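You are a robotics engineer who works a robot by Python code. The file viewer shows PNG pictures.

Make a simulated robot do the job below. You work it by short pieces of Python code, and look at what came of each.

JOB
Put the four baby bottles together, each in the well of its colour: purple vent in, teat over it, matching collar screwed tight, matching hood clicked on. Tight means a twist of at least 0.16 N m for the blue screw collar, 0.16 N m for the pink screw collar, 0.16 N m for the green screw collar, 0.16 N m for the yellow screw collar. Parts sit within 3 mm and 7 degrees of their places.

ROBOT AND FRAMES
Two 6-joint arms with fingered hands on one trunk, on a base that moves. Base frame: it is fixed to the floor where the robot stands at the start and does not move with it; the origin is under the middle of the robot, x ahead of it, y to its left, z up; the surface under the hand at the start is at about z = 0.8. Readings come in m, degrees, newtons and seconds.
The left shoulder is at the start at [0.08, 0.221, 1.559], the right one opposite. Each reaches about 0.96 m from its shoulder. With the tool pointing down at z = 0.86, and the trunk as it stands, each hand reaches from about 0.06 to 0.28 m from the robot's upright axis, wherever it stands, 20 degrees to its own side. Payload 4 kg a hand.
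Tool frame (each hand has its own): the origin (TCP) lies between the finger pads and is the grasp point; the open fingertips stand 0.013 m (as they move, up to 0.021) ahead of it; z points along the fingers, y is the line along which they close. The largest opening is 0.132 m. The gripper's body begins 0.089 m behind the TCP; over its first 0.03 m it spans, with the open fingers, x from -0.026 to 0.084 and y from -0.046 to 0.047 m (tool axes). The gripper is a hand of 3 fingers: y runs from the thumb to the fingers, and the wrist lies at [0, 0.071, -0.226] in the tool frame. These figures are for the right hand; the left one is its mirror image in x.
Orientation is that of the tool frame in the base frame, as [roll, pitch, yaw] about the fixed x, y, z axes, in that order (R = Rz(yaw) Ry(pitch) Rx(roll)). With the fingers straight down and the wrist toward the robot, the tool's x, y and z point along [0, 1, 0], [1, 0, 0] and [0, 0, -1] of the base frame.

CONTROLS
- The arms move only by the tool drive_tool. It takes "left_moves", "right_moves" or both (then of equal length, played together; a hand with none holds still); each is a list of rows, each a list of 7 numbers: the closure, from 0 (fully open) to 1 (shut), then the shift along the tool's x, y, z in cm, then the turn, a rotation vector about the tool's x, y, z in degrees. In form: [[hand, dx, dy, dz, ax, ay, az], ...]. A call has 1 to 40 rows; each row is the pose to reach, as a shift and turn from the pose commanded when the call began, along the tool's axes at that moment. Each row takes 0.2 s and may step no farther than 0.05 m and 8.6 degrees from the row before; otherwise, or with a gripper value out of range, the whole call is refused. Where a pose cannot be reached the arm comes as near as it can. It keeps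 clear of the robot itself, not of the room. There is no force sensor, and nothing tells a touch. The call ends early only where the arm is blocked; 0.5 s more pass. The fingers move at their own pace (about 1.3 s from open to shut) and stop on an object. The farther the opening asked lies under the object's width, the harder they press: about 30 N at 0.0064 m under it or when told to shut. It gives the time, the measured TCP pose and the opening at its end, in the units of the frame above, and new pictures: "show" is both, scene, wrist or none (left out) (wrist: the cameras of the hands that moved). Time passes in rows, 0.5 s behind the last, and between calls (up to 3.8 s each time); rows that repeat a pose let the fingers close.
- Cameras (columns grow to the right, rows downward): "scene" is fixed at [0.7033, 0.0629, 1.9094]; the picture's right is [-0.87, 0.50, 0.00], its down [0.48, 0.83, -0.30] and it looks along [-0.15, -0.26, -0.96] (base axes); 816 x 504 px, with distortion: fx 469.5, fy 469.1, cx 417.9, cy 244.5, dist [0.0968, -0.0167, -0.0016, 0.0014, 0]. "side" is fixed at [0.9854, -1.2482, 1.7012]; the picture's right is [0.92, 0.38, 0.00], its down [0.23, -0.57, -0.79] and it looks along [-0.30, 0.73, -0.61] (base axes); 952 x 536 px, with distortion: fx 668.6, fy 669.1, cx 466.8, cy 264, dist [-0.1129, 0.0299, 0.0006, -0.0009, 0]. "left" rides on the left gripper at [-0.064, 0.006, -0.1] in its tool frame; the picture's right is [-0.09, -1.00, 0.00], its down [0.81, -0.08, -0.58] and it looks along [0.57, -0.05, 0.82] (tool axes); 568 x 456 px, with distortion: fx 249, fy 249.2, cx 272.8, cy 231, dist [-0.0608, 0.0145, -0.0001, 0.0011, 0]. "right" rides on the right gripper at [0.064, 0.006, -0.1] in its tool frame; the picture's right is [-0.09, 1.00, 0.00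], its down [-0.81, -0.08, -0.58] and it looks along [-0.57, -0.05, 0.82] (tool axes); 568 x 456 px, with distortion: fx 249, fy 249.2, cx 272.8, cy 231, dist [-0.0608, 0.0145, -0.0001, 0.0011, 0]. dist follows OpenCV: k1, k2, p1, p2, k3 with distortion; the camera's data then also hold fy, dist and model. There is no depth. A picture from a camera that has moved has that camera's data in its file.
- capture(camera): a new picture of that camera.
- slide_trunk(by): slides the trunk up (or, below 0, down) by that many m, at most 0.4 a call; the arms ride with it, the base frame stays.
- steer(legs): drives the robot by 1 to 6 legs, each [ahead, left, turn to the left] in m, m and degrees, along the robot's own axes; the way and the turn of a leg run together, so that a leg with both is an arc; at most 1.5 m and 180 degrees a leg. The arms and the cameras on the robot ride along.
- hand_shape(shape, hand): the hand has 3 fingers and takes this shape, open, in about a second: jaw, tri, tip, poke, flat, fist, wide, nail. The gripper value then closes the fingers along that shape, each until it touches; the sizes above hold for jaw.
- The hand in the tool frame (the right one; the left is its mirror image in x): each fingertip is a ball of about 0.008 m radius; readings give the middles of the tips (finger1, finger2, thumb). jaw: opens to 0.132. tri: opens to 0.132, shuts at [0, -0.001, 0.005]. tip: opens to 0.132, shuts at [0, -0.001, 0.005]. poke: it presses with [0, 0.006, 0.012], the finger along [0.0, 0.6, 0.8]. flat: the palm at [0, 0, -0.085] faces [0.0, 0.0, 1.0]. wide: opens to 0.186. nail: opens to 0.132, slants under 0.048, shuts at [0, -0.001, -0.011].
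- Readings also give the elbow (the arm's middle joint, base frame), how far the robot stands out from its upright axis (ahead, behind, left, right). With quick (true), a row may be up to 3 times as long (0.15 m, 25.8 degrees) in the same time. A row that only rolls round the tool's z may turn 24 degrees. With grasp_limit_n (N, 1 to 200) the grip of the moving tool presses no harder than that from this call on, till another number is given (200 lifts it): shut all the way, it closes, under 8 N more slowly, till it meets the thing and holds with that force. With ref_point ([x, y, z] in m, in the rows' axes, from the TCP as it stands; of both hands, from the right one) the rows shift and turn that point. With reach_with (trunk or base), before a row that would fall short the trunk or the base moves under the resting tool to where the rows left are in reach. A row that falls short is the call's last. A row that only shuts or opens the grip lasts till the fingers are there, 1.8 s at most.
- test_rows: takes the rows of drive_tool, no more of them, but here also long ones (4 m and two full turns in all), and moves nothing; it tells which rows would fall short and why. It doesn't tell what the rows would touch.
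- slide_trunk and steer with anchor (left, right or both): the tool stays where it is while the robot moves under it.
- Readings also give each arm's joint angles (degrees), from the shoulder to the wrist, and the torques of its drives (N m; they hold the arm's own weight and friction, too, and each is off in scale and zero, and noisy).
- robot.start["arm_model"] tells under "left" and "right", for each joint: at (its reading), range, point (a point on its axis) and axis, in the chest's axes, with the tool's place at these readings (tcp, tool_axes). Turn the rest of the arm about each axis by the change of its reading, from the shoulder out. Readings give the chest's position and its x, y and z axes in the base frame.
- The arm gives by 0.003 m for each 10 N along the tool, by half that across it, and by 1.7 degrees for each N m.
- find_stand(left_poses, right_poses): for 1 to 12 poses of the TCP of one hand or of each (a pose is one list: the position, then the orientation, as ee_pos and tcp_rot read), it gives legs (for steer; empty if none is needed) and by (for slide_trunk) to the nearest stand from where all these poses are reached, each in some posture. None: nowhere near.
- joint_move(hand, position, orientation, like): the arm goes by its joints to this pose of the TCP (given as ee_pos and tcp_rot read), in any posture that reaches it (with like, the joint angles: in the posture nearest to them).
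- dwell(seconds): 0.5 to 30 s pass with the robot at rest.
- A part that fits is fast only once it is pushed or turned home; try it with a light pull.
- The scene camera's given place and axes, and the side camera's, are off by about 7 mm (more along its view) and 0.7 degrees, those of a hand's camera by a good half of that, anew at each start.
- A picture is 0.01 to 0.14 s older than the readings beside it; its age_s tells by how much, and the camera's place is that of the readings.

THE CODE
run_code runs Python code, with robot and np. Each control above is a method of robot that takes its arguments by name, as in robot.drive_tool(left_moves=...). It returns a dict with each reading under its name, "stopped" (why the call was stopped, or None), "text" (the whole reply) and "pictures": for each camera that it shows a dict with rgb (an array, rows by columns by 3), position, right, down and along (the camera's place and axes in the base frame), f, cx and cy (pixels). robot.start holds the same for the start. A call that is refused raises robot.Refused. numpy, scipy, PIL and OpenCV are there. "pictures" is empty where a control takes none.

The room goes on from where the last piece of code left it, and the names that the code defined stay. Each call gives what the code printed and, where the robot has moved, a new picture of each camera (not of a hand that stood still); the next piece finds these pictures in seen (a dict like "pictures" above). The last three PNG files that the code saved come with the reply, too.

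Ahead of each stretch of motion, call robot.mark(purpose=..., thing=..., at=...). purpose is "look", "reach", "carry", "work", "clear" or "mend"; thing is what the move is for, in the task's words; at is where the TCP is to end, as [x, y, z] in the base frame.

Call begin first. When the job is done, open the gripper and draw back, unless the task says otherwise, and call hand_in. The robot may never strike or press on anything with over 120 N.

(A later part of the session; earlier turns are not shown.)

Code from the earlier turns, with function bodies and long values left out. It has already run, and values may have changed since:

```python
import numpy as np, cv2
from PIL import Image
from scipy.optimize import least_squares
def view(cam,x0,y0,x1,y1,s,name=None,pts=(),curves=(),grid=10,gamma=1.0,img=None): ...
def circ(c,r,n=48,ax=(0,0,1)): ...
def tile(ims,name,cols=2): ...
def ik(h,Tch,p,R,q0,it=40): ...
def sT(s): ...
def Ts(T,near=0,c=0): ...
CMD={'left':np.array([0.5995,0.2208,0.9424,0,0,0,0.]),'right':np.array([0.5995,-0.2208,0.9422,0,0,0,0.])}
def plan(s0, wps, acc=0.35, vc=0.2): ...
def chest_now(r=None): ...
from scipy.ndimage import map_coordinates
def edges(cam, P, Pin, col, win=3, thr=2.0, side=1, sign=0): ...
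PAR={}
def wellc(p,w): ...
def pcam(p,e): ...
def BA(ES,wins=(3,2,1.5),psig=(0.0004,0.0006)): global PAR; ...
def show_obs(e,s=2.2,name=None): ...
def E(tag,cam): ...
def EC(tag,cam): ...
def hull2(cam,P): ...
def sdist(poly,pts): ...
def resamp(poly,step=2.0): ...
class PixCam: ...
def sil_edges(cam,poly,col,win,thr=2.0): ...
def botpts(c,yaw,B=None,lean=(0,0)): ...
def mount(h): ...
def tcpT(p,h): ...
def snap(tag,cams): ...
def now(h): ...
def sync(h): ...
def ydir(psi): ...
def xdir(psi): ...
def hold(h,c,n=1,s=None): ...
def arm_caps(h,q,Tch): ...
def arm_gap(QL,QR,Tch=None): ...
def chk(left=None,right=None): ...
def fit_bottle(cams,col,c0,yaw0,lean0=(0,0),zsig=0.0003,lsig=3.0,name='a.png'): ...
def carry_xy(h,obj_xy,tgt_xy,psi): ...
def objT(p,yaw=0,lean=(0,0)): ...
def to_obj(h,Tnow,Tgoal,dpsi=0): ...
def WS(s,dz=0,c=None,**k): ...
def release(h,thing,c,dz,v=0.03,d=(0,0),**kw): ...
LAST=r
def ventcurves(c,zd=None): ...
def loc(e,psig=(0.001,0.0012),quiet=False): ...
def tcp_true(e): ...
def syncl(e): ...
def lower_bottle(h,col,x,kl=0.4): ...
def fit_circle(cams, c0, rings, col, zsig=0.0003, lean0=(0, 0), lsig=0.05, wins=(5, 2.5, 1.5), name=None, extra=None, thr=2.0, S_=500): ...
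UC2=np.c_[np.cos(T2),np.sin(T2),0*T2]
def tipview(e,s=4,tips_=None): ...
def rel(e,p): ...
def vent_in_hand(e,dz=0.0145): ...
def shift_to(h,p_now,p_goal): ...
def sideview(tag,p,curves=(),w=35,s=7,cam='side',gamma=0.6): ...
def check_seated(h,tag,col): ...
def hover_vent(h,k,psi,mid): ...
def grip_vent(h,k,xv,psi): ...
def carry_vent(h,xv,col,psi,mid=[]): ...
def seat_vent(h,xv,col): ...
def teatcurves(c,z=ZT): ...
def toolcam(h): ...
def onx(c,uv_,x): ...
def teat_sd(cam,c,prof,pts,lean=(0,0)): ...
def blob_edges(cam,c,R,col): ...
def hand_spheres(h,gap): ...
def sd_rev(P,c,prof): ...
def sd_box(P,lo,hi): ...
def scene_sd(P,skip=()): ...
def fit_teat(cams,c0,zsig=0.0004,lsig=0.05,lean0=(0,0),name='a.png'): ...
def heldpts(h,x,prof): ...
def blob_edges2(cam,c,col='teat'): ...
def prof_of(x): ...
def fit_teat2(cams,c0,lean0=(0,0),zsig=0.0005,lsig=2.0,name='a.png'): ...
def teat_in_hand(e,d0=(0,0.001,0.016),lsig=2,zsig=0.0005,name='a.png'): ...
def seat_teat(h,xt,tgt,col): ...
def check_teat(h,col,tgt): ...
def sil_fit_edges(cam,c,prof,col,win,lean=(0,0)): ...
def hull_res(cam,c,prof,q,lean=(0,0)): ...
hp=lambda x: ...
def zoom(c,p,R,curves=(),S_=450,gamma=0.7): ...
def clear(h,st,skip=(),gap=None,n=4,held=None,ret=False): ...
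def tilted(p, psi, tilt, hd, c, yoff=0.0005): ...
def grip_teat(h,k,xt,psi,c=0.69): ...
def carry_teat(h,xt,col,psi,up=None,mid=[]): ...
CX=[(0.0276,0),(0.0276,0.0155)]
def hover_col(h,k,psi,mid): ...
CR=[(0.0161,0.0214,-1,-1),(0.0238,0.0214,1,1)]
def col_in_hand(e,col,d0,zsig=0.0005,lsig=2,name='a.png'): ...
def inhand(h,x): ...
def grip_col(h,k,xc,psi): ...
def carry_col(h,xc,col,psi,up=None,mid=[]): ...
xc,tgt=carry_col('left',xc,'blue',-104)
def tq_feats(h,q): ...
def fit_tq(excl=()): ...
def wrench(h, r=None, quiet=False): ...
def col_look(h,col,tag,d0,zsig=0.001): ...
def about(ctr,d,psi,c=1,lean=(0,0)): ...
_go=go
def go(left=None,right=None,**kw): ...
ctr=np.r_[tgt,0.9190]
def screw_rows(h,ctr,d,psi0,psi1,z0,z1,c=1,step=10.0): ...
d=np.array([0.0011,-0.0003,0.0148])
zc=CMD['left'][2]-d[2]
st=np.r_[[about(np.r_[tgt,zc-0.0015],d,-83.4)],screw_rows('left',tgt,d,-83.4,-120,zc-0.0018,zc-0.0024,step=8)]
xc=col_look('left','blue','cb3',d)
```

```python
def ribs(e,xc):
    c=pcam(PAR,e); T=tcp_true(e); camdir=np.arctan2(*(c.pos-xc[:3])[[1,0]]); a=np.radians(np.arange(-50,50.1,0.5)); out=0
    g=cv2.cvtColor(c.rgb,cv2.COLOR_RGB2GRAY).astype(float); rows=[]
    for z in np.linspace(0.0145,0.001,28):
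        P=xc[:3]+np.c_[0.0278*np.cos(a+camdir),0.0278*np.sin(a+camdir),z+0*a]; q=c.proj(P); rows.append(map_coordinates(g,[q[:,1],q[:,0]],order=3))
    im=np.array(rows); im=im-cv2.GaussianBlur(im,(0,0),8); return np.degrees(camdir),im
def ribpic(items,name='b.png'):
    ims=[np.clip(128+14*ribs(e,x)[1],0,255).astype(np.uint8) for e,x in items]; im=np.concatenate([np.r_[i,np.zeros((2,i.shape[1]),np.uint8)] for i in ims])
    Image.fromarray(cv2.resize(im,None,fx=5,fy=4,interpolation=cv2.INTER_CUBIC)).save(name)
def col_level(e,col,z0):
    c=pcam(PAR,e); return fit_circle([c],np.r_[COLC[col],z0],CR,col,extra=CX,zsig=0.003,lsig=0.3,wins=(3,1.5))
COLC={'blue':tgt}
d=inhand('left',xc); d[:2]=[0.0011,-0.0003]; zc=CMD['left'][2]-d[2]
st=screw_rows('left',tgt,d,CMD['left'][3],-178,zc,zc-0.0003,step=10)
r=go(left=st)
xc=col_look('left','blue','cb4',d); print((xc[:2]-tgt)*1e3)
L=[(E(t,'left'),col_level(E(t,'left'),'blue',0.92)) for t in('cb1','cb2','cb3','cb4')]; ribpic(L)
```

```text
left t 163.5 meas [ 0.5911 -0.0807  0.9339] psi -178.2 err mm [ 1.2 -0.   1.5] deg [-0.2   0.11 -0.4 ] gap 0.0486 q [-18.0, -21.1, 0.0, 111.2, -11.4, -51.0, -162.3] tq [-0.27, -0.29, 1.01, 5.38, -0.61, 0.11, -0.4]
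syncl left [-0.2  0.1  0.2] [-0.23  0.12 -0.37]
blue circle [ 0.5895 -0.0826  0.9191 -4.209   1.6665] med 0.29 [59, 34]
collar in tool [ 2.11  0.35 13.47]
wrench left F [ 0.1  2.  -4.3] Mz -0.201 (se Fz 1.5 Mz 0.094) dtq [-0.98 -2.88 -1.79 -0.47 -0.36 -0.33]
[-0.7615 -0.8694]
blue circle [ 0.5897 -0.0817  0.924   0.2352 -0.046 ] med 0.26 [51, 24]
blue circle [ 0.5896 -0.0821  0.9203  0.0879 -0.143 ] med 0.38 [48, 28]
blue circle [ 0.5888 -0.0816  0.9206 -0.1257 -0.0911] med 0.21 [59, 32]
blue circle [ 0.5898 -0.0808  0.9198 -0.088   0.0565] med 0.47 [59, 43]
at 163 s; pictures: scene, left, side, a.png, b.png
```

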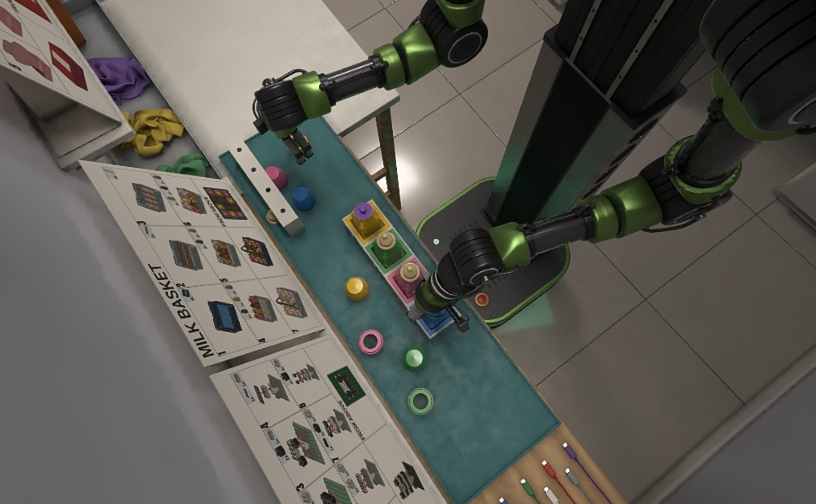

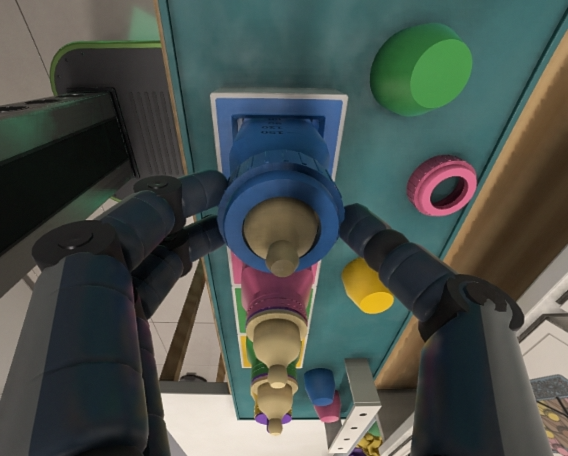

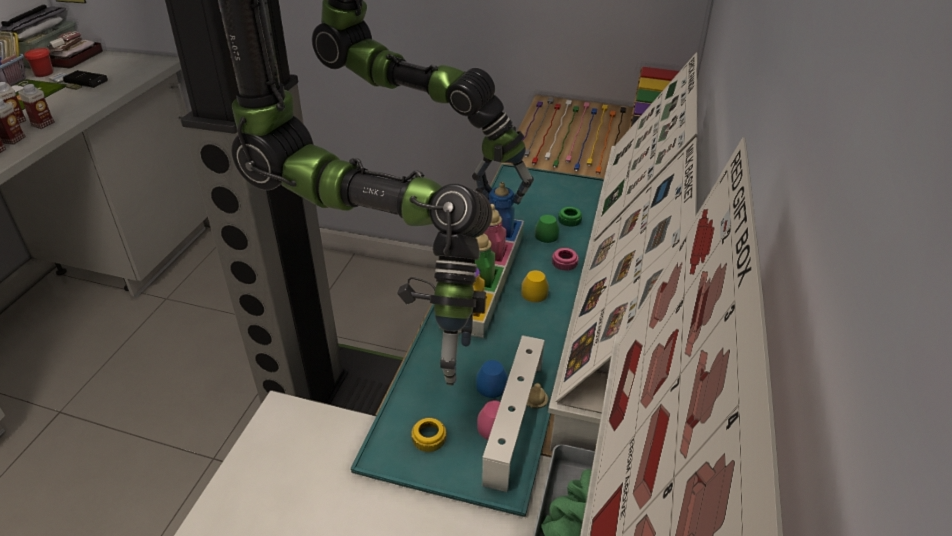

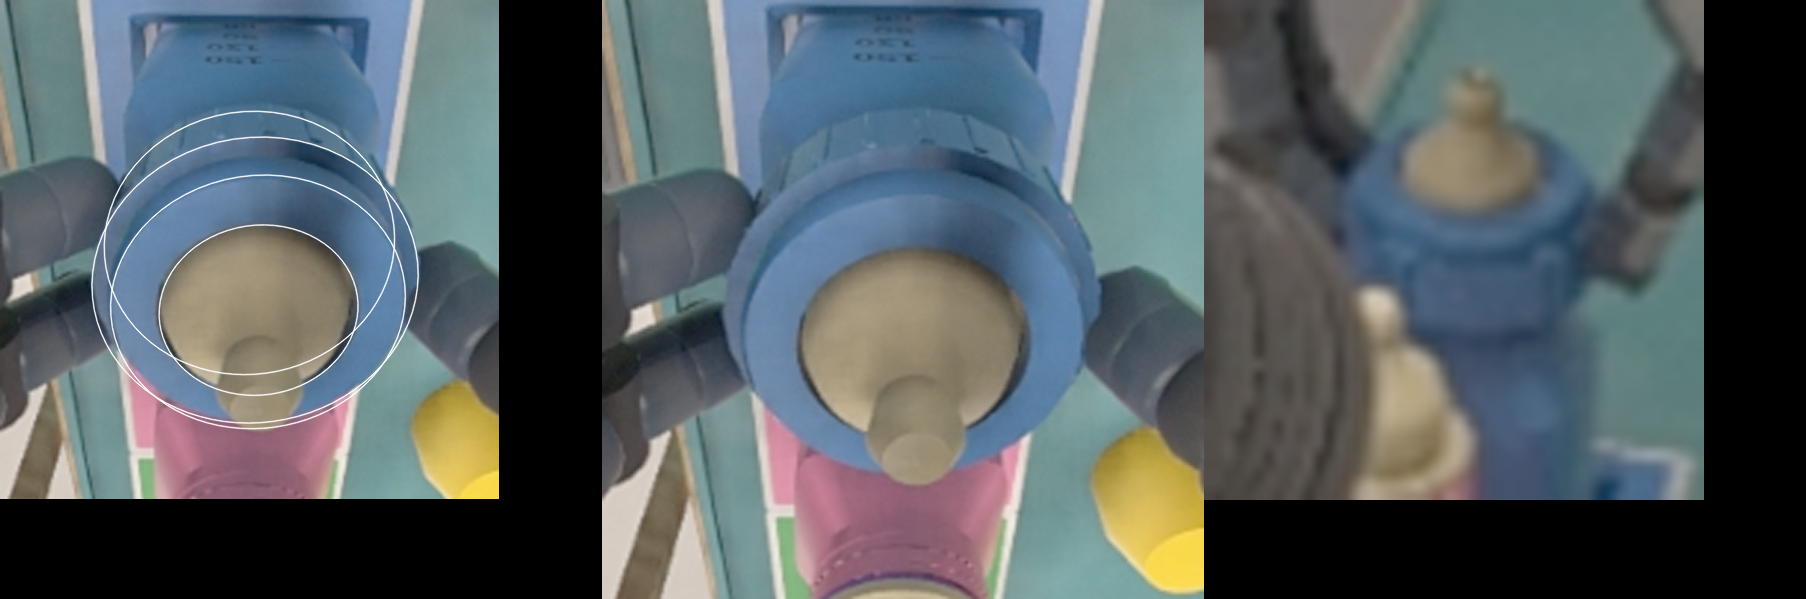

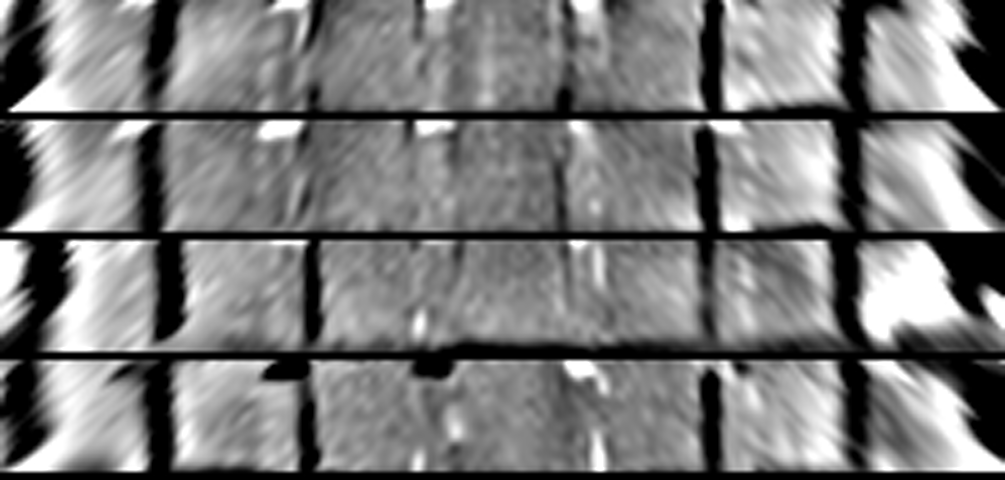

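```python
def unload(h):
    w=wrench(h,quiet=True)
    if abs(w[2])>2: CMD[h][2]+=w[2]*0.0003
def stroke(h,col,zc,p0,p1,press=0.0015,pitch=0.004,cop=0.5,limit=None,ctr=None):
    ctr=COLC[col] if ctr is None else ctr; d=np.array([0,0.0005,0.0143]); s=hold(h,cop)[0]
    up=screw_rows(h,ctr,d,s[3],p0,zc,zc,c=cop,step=16)
    cl=up[-1].copy(); cl[6]=1
    tn=screw_rows(h,ctr,d,p0,p1,zc-press,zc-press-pitch*abs(p1-p0)/360,step=11)
    st=np.r_[[s],up,[cl],tn]; clear(h,st[1:len(up)+1],skip=('teat_'+col,'tray'),n=3)
    kw={} if limit is None else dict(grasp_limit_n=limit)
    return go(**{h:st},**kw)
def after(h,col,tag,z0):
    o=snap(tag,[h,'side','scene']); c=loc(o[h],quiet=True); syncl(o[h]); x=col_level(o[h],col,z0); print('in tool',rel(o[h],x),LAST[h+'_fingertips']); wrench(h)
    tile(fit_circle.ims+[zoom(c,x[:3]+[0,0,0.005],0.04,S_=600,gamma=0.6),sideview(tag,x,w=25,s=10)],'a.png',3); return x
unload('left')
r=stroke('left','blue',0.9195,-83,-178)
x=after('left','blue','cb5',0.919)
```

```text
clear left [('bluebot', 12.4, 'tip', 0.0), ('ventD', 12.5, 'tip', 0.0), ('teat_pink', 15.1, 'tip', 4.0)]
Traceback (most recent call last):
  File "code68", line 17, in <module>
    r=stroke('left','blue',0.9195,-83,-178)
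  File "code68", line 12, in stroke
    return go(**{h:st},**kw)
  File "code64", line 12, in go
    return _go(left,right,**kw)
  File "code9", line 64, in go
    r=robot.drive_tool(**a,**kw)
Refused: row 2 steps farther than a row can; nothing moved
at 163 s; pictures: scene, side
```

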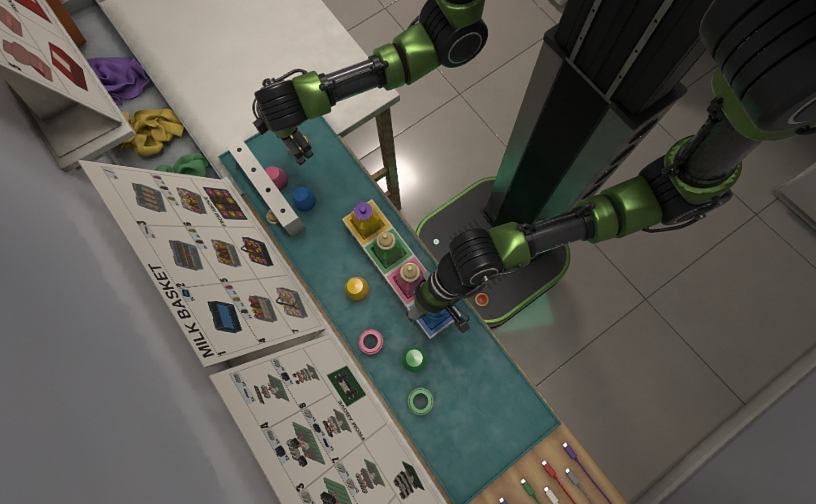

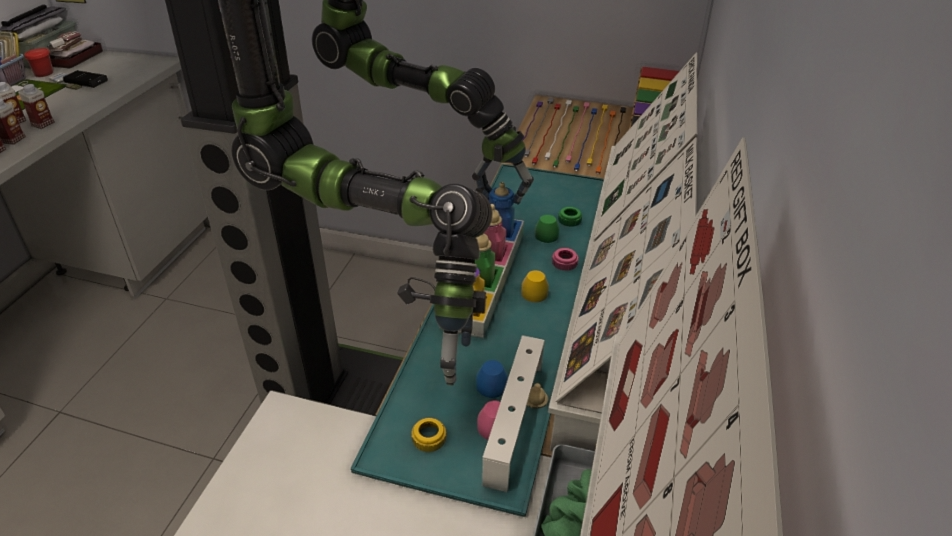

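```python
def screw_rows(h,ctr,d,psi0,psi1,z0,z1,c=1,step=10.0):
    D_=abs(psi1-psi0); f=min(6.0,D_); rest=D_-f; n=int(np.ceil(rest/step)); a=np.r_[f,f+rest*np.arange(1,n+1)/max(n,1)]
    return np.array([about(np.r_[ctr[:2],z0+(z1-z0)*k],d,psi0+(psi1-psi0)*k,c) for k in a/D_])
r=stroke('left','blue',0.9195,-83,-178)
x=after('left','blue','cb5',0.919)
```

```text
clear left [('bluebot', 12.3, 'tip', 0.0), ('ventD', 12.4, 'tip', 0.0), ('teat_pink', 15.1, 'tip', 5.0)]
left t 170.0 meas [ 0.5902 -0.0814  0.9311] psi -178.1 err mm [-0.6  0.3 -0.1] deg [-0.1   0.29  0.31] gap 0.0482 q [-18.1, -20.7, 0.0, 110.9, -11.5, -51.8, -162.1] tq [1.46, 1.26, 1.24, 6.01, -0.36, 0.03, -0.35]
syncl left [-0.6  0.6  0. ] [-0.02  0.21  0.29]
blue circle [ 0.59   -0.0809  0.9179 -0.1316 -0.004 ] med 0.34 [47, 36]
in tool [-0.17  0.18 13.41] [[-0.012, 0.0325, 0.0058], [0.0117, 0.0333, 0.005], [0.0001, -0.0321, 0.0047]]
wrench left F [-0.9  1.6 -2.4] Mz -0.187 (se Fz 1.5 Mz 0.092) dtq [ 0.75 -1.87 -1.25 -0.21 -0.44 -0.29]
at 170 s; pictures: scene, side, a.png
```

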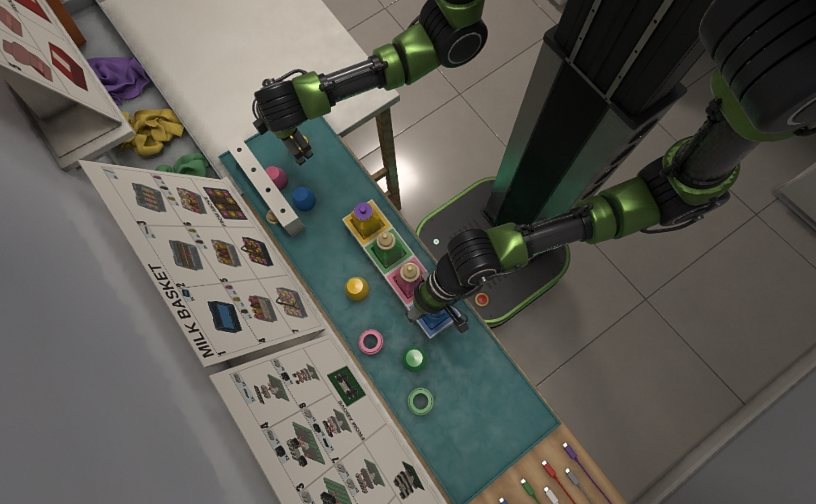

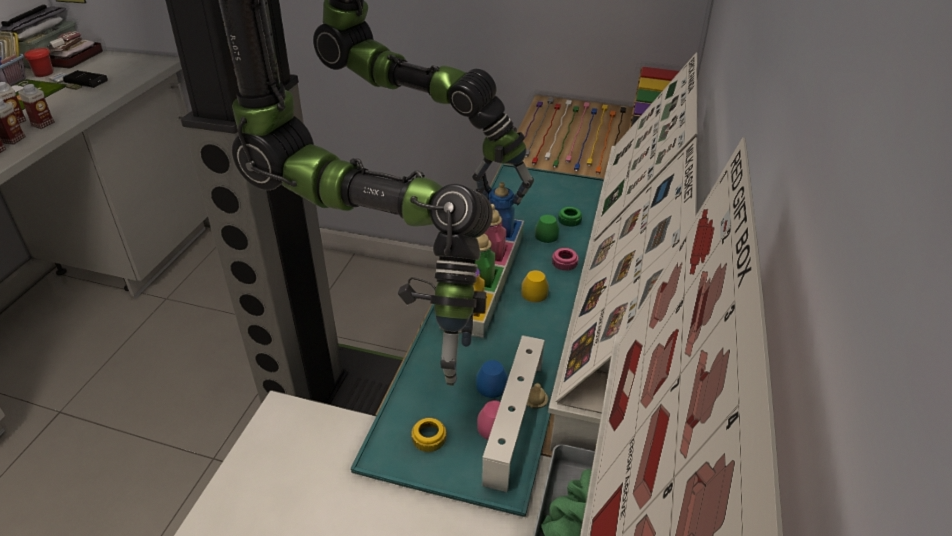

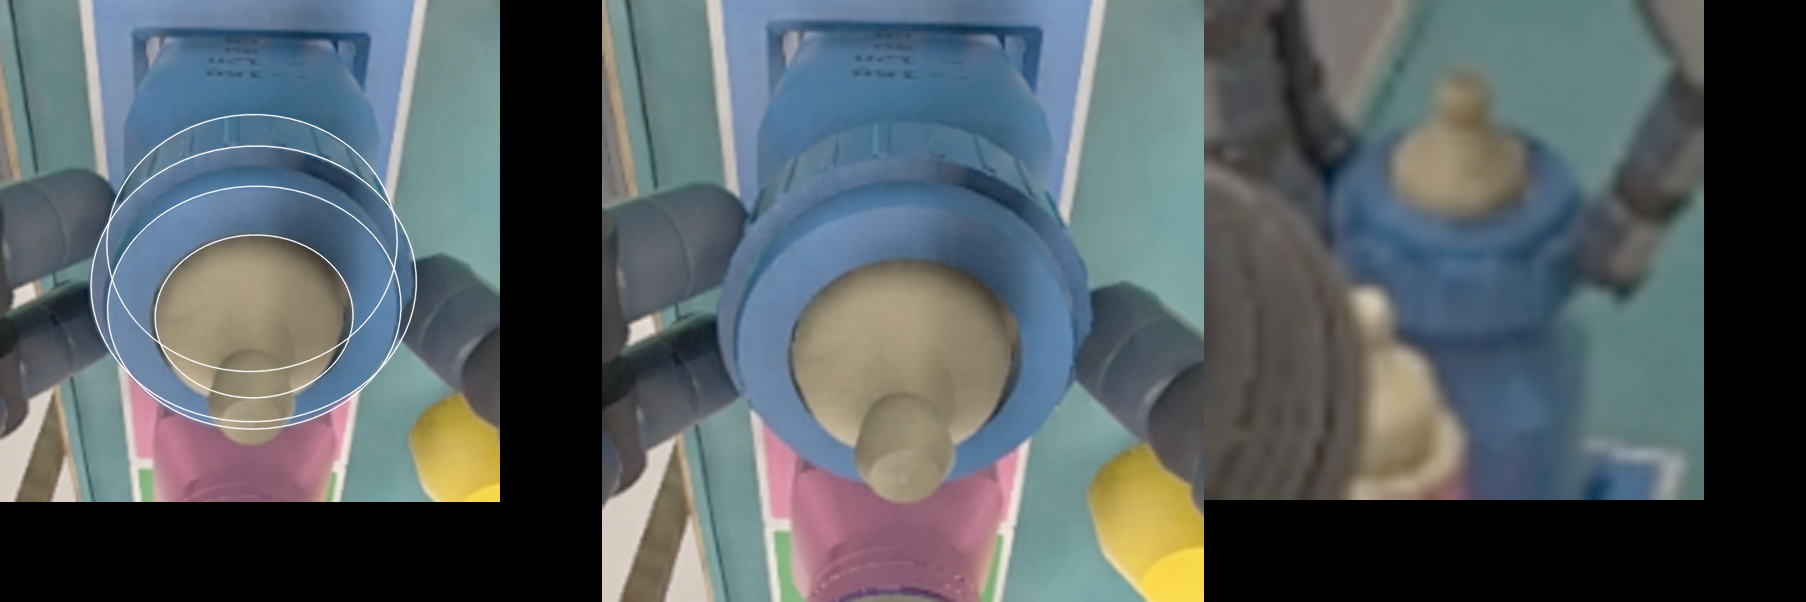

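```python
def rib_phase(e,x):
    cd,im=ribs(e,x); a=np.arange(-50,50.1,0.5); p=np.abs(np.gradient(im[4:22].mean(0))); w=np.abs(a)<42
    z=np.sum((p*np.exp(2j*np.pi*a/15))[w]); return (cd+np.angle(z)/2/np.pi*15)%15, abs(z)/p[w].sum()
L.append((E('cb5','left'),x))
for e,x_ in L: print(e['tag'],'psi %.1f'%Ts(tcp_true(e),-130)[3],np.round(rib_phase(e,x_),2),'rel hand %.1f'%((rib_phase(e,x_)[0]-Ts(tcp_true(e),-130)[3])%15))
unload('left')
r=stroke('left','blue',0.9182,-83,-178,pitch=0.005)
x=after('left','blue','cb6',0.917); L.append((E('cb6','left'),x)); ribpic(L[3:])
e,x_=L[-1]; print(e['tag'],'psi %.1f'%Ts(tcp_true(e),-130)[3],np.round(rib_phase(e,x_),2))
```

```text
cb1 psi -83.5 [6.23 0.36] rel hand 14.7
cb2 psi -83.3 [6.37 0.41] rel hand 14.7
cb3 psi -119.4 [3.61 0.17] rel hand 3.0
cb4 psi -178.2 [4.38 0.31] rel hand 2.6
cb5 psi -178.0 [0.65 0.4 ] rel hand 13.7
clear left [('bluebot', 12.1, 'tip', 0.0), ('ventD', 12.3, 'tip', 0.0), ('teat_pink', 14.5, 'tip', 5.0)]
left t 176.5 meas [ 0.5907 -0.0819  0.9308] psi -178.1 err mm [-0.1 -0.2  1.1] deg [-0.1   0.01 -0.4 ] gap 0.0477 q [-18.2, -21.0, 0.0, 110.8, -11.7, -50.8, -161.6] tq [1.26, 1.47, 1.03, 6.1, -0.26, 0.27, -0.26]
syncl left [-0.4 -0.1  0.8] [ 0.05 -0.03 -0.32]
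blue circle [ 0.5899 -0.0813  0.9156 -0.0188  0.1187] med 0.42 [40, 49]
in tool [-0.5   0.45 14.83] [[-0.012, 0.0325, 0.0058], [0.0124, 0.032, 0.005], [0.0001, -0.0321, 0.0047]]
wrench left F [ 0.   0.8 -2.6] Mz -0.144 (se Fz 1.5 Mz 0.094) dtq [ 0.55 -1.15 -1.07 -0.11 -0.2  -0.19]
cb6 psi -177.9 [10.46  0.36]
at 176 s; pictures: scene, side, a.png, b.png
```

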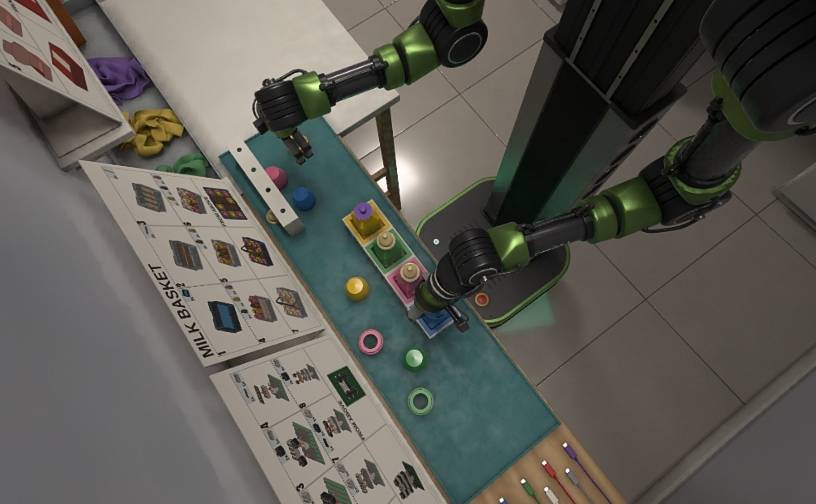

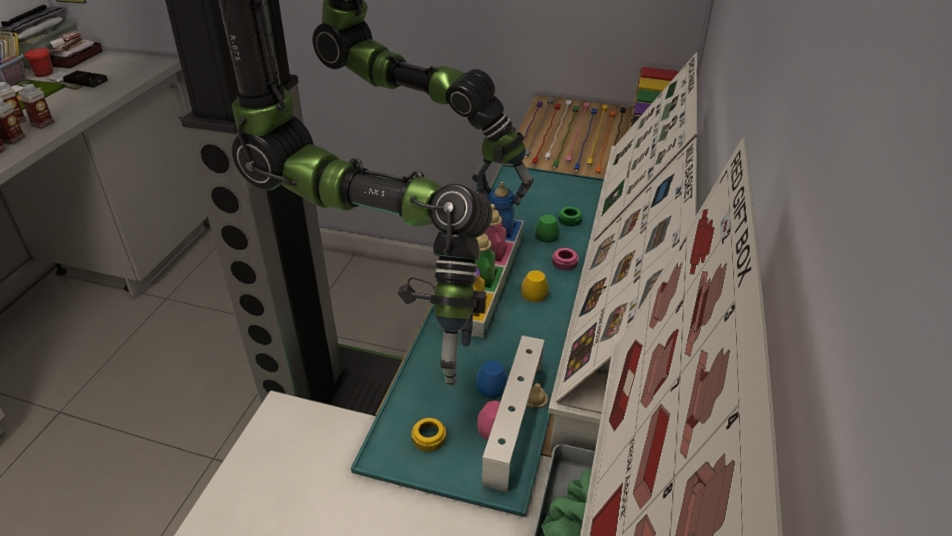

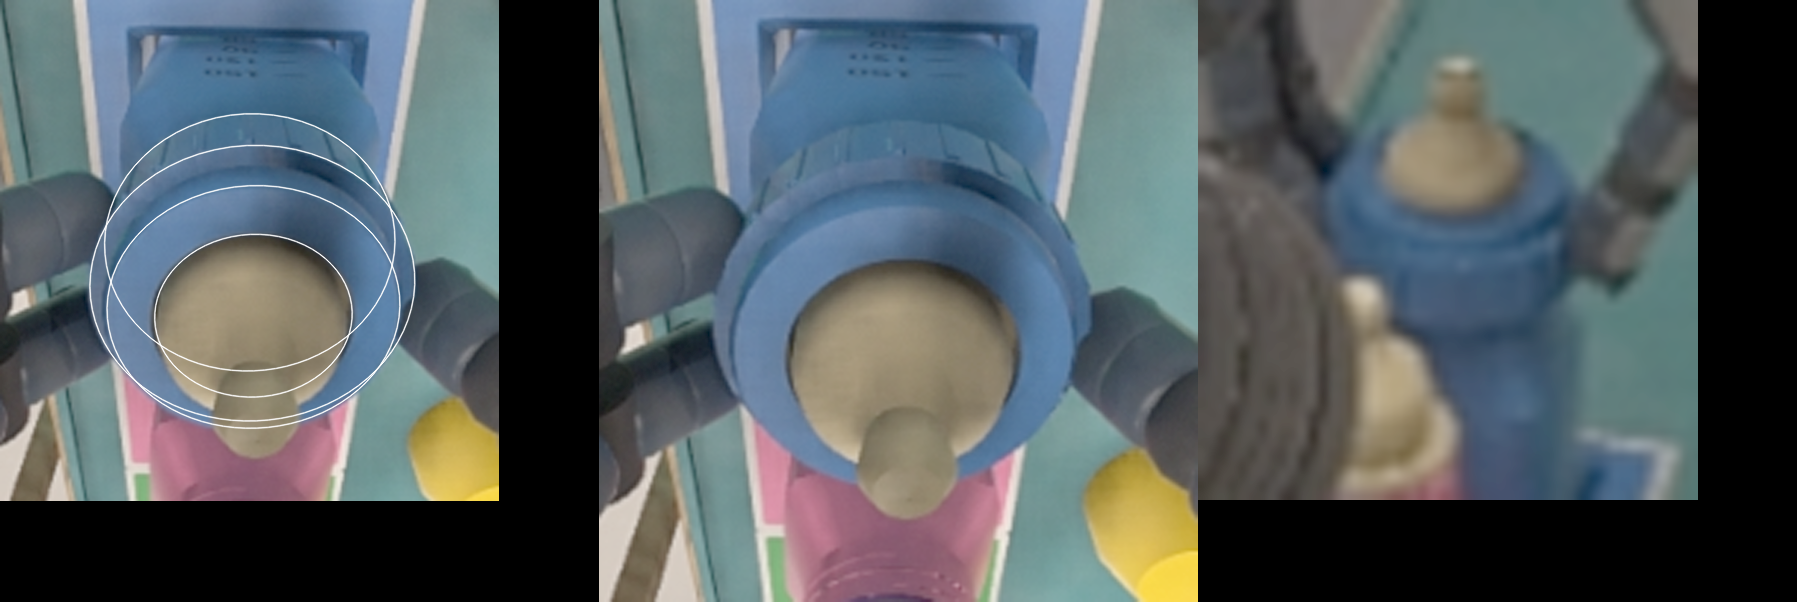

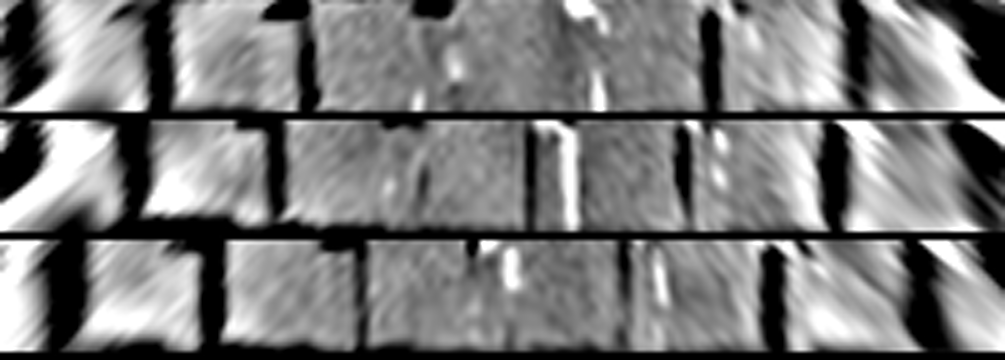

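```python
unload('left')
r=stroke('left','blue',0.916,-83,-128,press=0.001,pitch=0.005)
x=after('left','blue','cb7',0.9155); L.append((E('cb7','left'),x)); ribpic(L[4:])
e,x_=L[-1]; print(e['tag'],'psi %.1f'%Ts(tcp_true(e),-130)[3],np.round(rib_phase(e,x_),2),'expected',(10.46-45)%15)
```

```text
clear left [('bluebot', 11.9, 'tip', 0.0), ('ventD', 12.2, 'tip', 0.0), ('teat_pink', 13.8, 'tip', 5.0)]
left t 181.9 meas [ 0.592  -0.0816  0.9295] psi -128.1 err mm [ 1.4 -0.2  0.8] deg [-0.1  -0.15  0.62] gap 0.0478 q [-27.2, -14.1, 0.0, 105.4, -38.2, -80.5, -104.2] tq [0.3, 3.32, 1.86, 5.84, -0.61, -0.36, -0.42]
syncl left [ 1.  -0.8  0. ] [ 0.02 -0.16  0.65]
blue circle [ 0.5904 -0.0821  0.9151  0.0764  0.048 ] med 0.43 [38, 36]
in tool [-0.9   0.48 13.63] [[-0.0125, 0.033, 0.0054], [0.0124, 0.032, 0.005], [0.0001, -0.0321, 0.0047]]
wrench left F [-1.8  1.8 -0.8] Mz -0.167 (se Fz 1.3 Mz 0.074) dtq [-0.03 -2.25 -0.84 -0.13 -0.45 -0.36]
cb7 psi -128.0 [10.7   0.32] expected 10.46
at 182 s; pictures: scene, left, side, a.png, b.png
```

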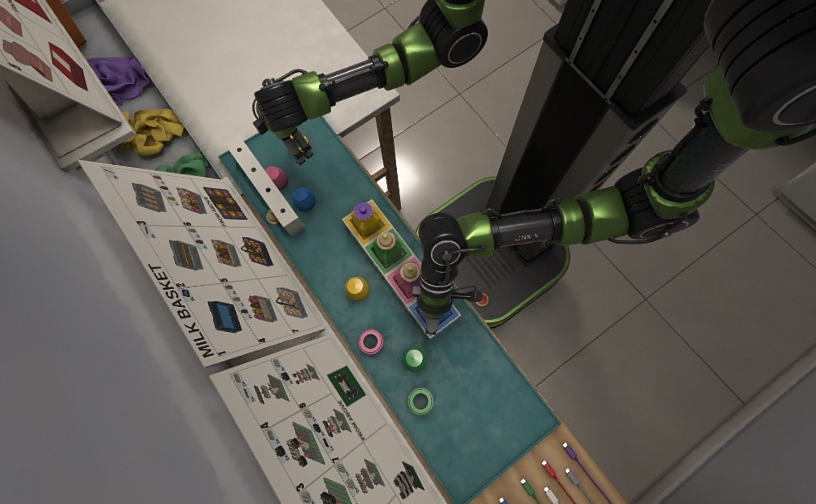

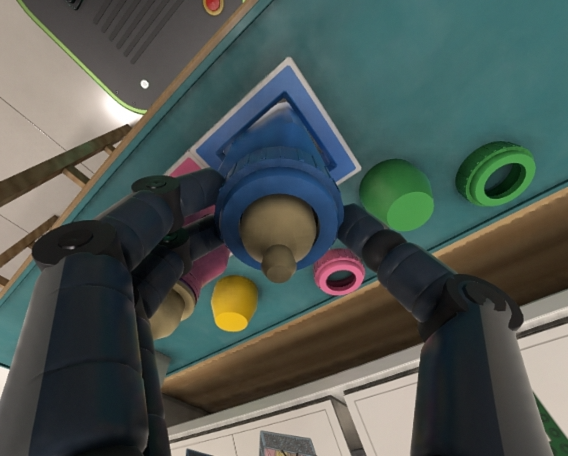

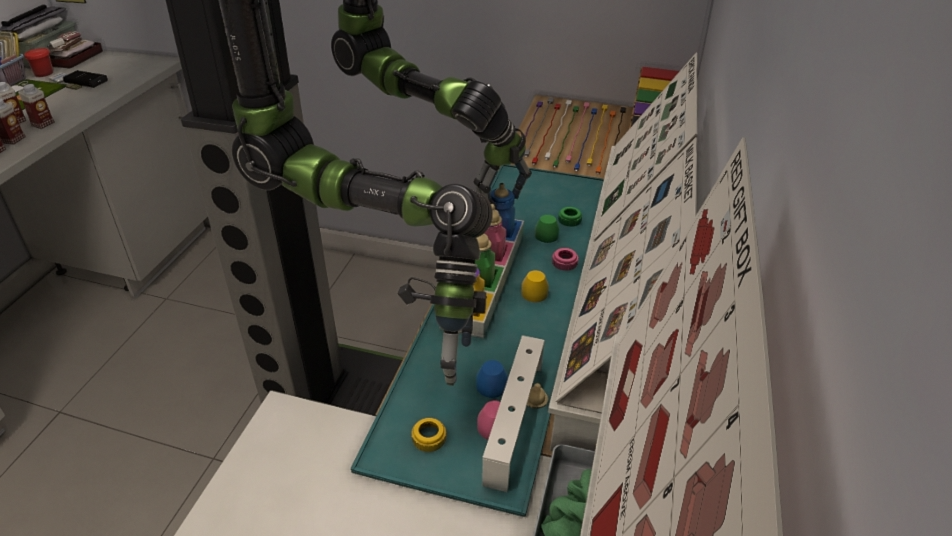

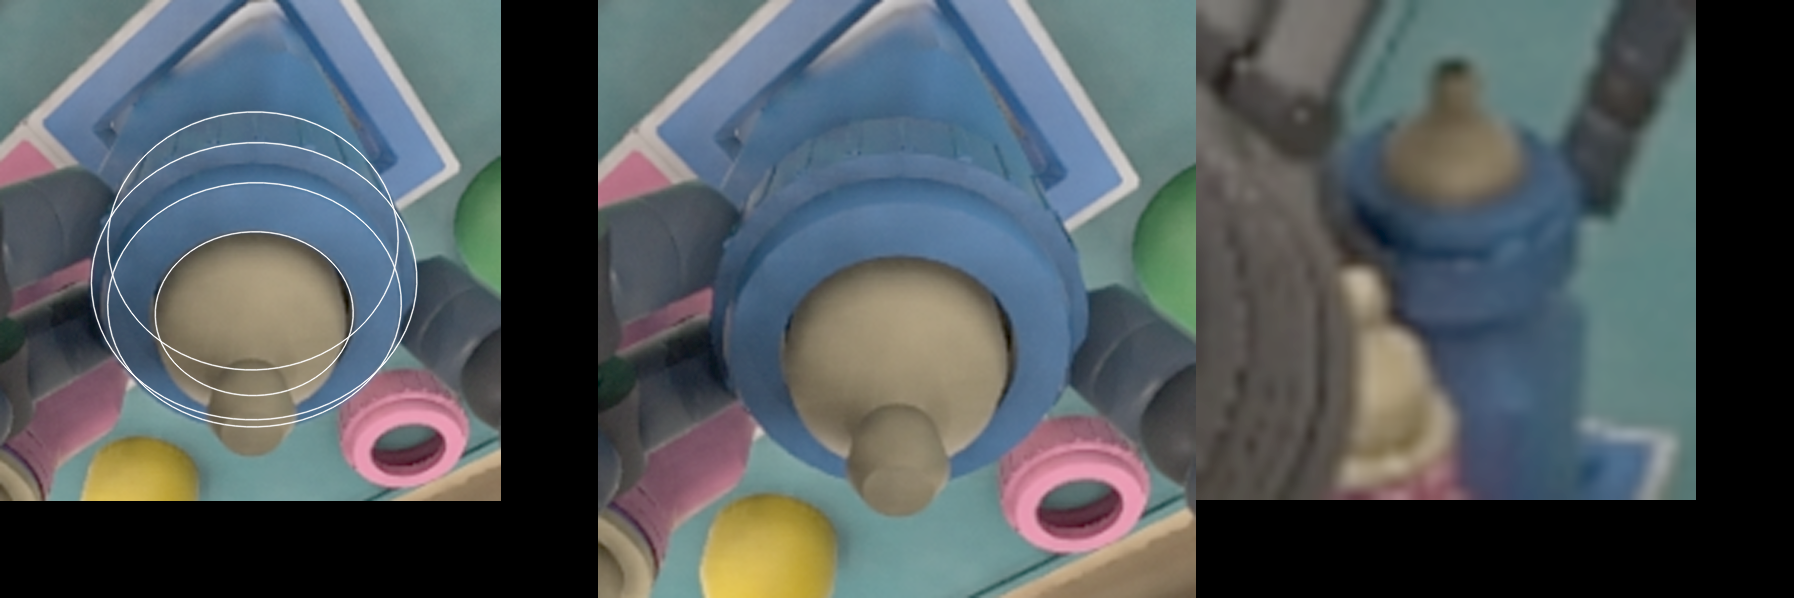

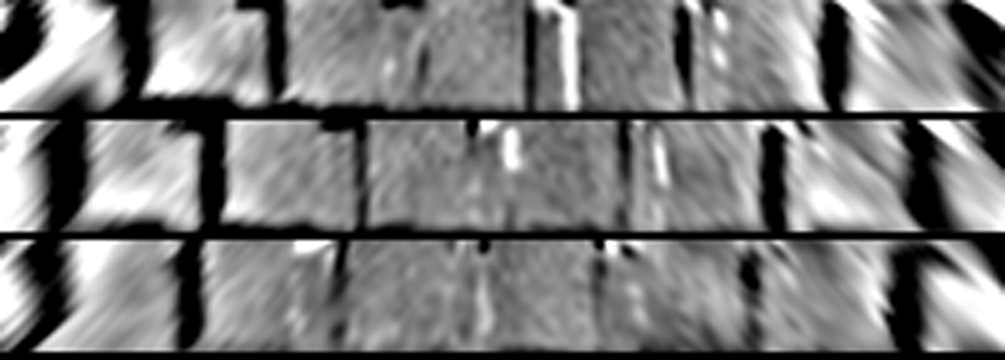

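```python
def turn_on(h,col,x,dpsi,dz=0.0,limit=None):
    d=inhand(h,x); zc=x[2]; kw={} if limit is None else dict(grasp_limit_n=limit)
    st=screw_rows(h,COLC[col],d,CMD[h][3],CMD[h][3]+dpsi,zc,zc-dz,step=8); return go(**{h:st},**kw)
COLC['blue']=np.array([0.5900,-0.0815])
r=turn_on('left','blue',x,-37,0.0005)
x=after('left','blue','cb8',0.915); L.append((E('cb8','left'),x)); ribpic(L[5:])
e,x_=L[-1]; print(e['tag'],'psi %.1f'%Ts(tcp_true(e),-130)[3],np.round(rib_phase(e,x_),2),'expected',(10.7-37)%15)
```

```text
left t 183.5 meas [ 0.5907 -0.081   0.9295] psi -165.0 err mm [0.  1.2 1.3] deg [-0.02 -0.09 -0.44] gap 0.0478 q [-21.5, -20.1, 0.0, 109.8, -23.3, -55.6, -142.1] tq [0.86, 0.64, 1.21, 6.21, -0.95, -0.04, -0.42]
syncl left [-0.2  0.5  0.1] [ 0.11 -0.14 -0.53]
blue circle [ 0.5896 -0.0806  0.9163 -0.1896 -0.0516] med 0.39 [41, 42]
in tool [-1.36  0.74 11.96] [[-0.0125, 0.033, 0.0054], [0.0124, 0.032, 0.005], [0.0001, -0.0321, 0.0047]]
wrench left F [-0.3  3.3 -1.3] Mz -0.067 (se Fz 1.5 Mz 0.087) dtq [ 0.23 -2.33 -0.81 -0.68 -0.42 -0.34]
cb8 psi -164.9 [2.89 0.33] expected 3.6999999999999993
at 184 s; pictures: scene, left, side, a.png, b.png
```

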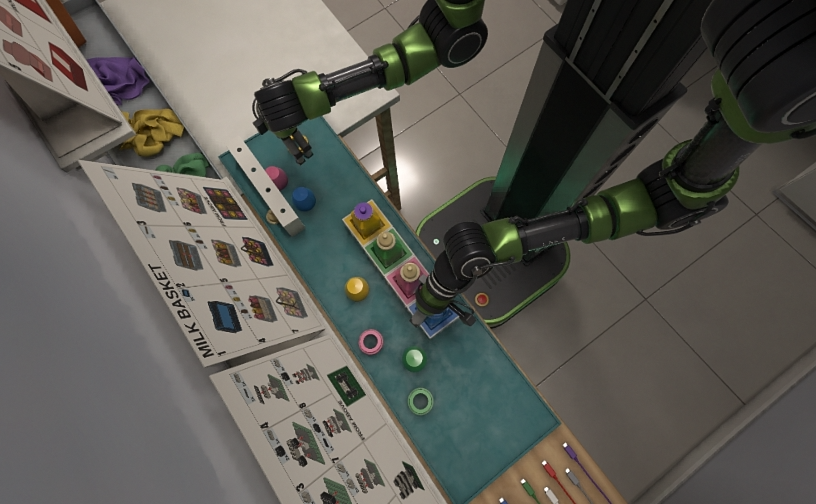

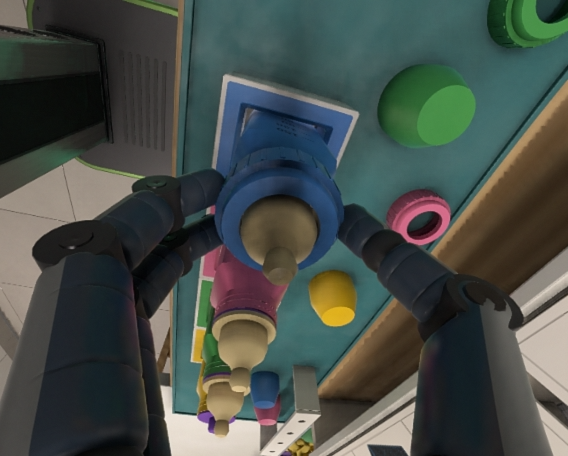

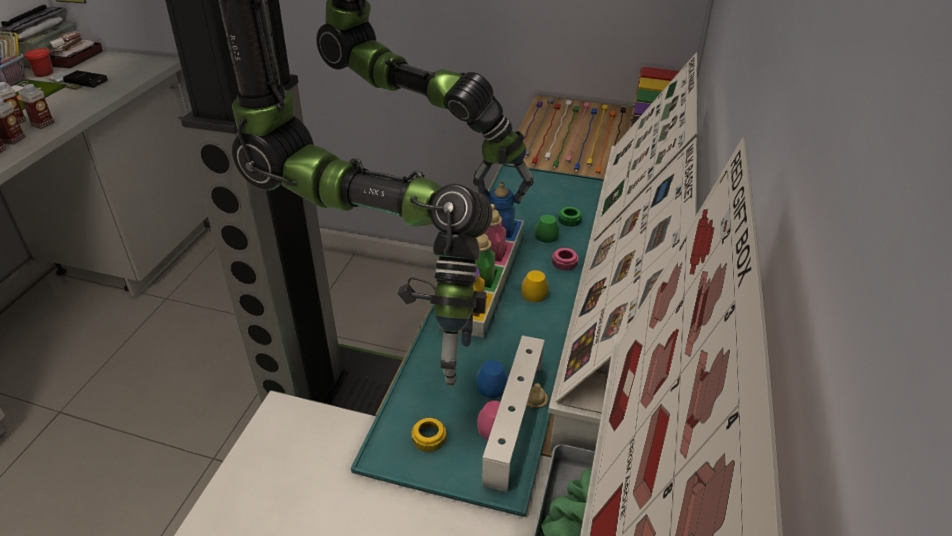

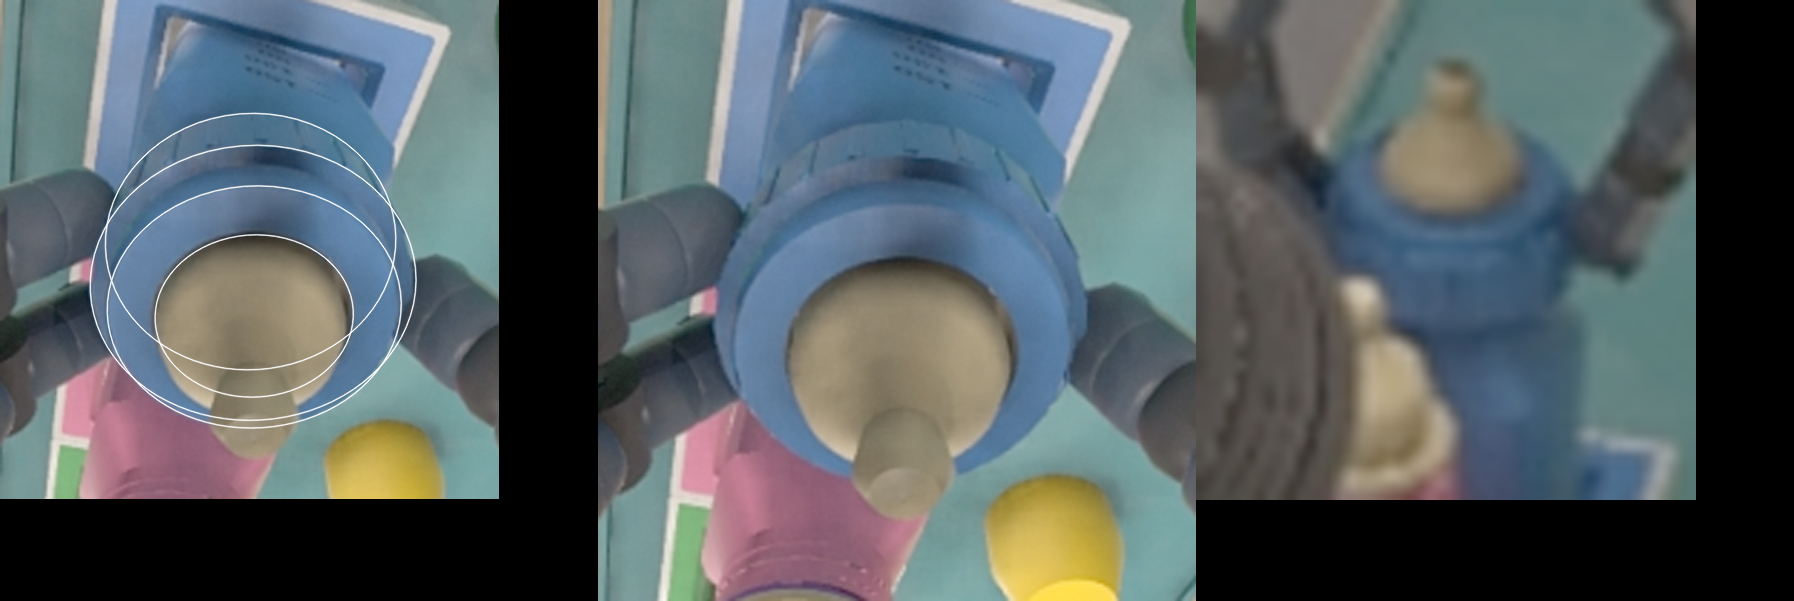

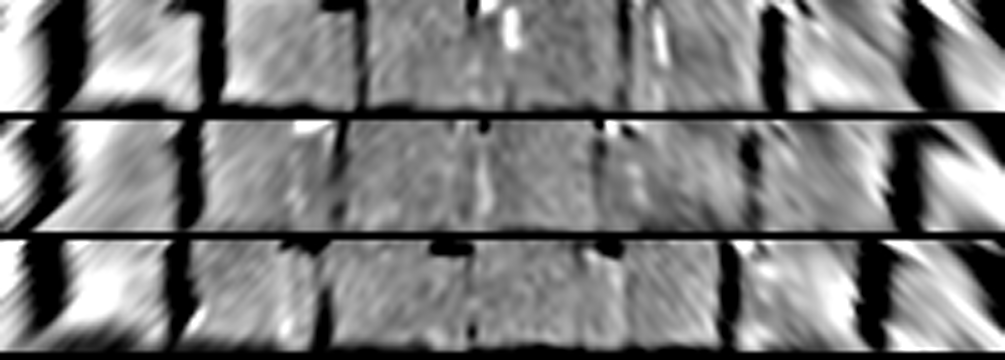

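```python
tags=['cb2','cb3','cb4','cb5','cb6','cb7','cb8']; ang=[0,36,95,190,285,330,367]
def nipple(c,p0):
    # centre of the nipple's ball from its lower outline
    x=np.array(p0,float); q=blob_edges2(c,x-[0,0,0.012]); m=c.proj(x)[0]
    R_=0.0057*c.K[0,0]/np.linalg.norm(x-c.pos); far=q[:,1]>q[:,1].max()-0.9*R_; q=q[far]
    s=least_squares(lambda v:np.linalg.norm(q-v,axis=1)-R_,[q[:,0].mean(),q[:,1].max()-R_],loss='soft_l1',f_scale=0.3); return s.x
def ringfit(c,x0):
    x=np.array(x0[:3],float)
    for win in(3,1.5):
        P=lambda x,r:r*UC2+x+[0,0,0.0214]
        ok,e,n=edges(c,P(x,0.0238),P(x,0.02),'blue',win,1.2,side=1)
        ok2,e2,n2=edges(c,P(x,0.0161),P(x,0.014),'blue',win,2,side=-1)
        ok2&=(P(x,0.0161)-x)[:,:2]@(c.pos-x)[:2]>-0.0003
        s=least_squares(lambda x:np.r_[np.sum((c.proj(P(x,0.0238))-e)*n,1)[ok],np.sum((c.proj(P(x,0.0161))-e2)*n2,1)[ok2]],x,loss='cauchy',f_scale=0.3,x_scale=0.001); x=s.x
    return x,np.median(abs(s.fun))
ims=[]
for t,a in zip(tags,ang):
    e=E(t,'left'); c=pcam(PAR,e); x0=[v for ee,v in L if ee is e][0]; x,m=ringfit(c,x0)
    nv=nipple(c,np.r_[x[:2],0.959]); ray=c.ray(nv)[0]; k=((x[:2]-c.pos[:2])@ray[:2])/(ray[:2]@ray[:2]); pn=c.pos+k*ray
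    print(t,a,'collar',x,'med %.2f'%m,'nipple z if on axis %.4f'%pn[2],'rel %.2f'%((pn[2]-x[2])*1e3),'tcp z %.4f'%tcp_true(e)[2,3])
    ims.append(sideview(t,np.array([0.59,-0.0815,0.925]),[circ(np.array([0.59,-0.0815,0.9155+0.0214]),0.0238)],w=22,s=8))
tile(ims,'a.png',4)
tile([view(EC(t,'left'),205,135,355,295,3,grid=10,gamma=0.6) for t in tags],'b.png',4)
```

```text
cb2 0 collar [ 0.5899 -0.082   0.9194] med 0.38 nipple z if on axis 0.9584 rel 39.06 tcp z 0.9345
cb3 36 collar [ 0.5895 -0.0818  0.919 ] med 0.42 nipple z if on axis 0.9579 rel 38.91 tcp z 0.9327
cb4 95 collar [ 0.5901 -0.0814  0.9182] med 0.42 nipple z if on axis 0.9575 rel 39.28 tcp z 0.9326
cb5 190 collar [ 0.59   -0.081   0.9177] med 0.36 nipple z if on axis 0.9582 rel 40.51 tcp z 0.9313
cb6 285 collar [ 0.59   -0.0811  0.9161] med 0.46 nipple z if on axis 0.9592 rel 43.05 tcp z 0.9305
cb7 330 collar [ 0.5903 -0.0822  0.9158] med 0.40 nipple z if on axis 0.9585 rel 42.63 tcp z 0.9287
cb8 367 collar [ 0.5897 -0.0807  0.9157] med 0.43 nipple z if on axis 0.9589 rel 43.27 tcp z 0.9283
at 184 s; pictures: a.png, b.png
```

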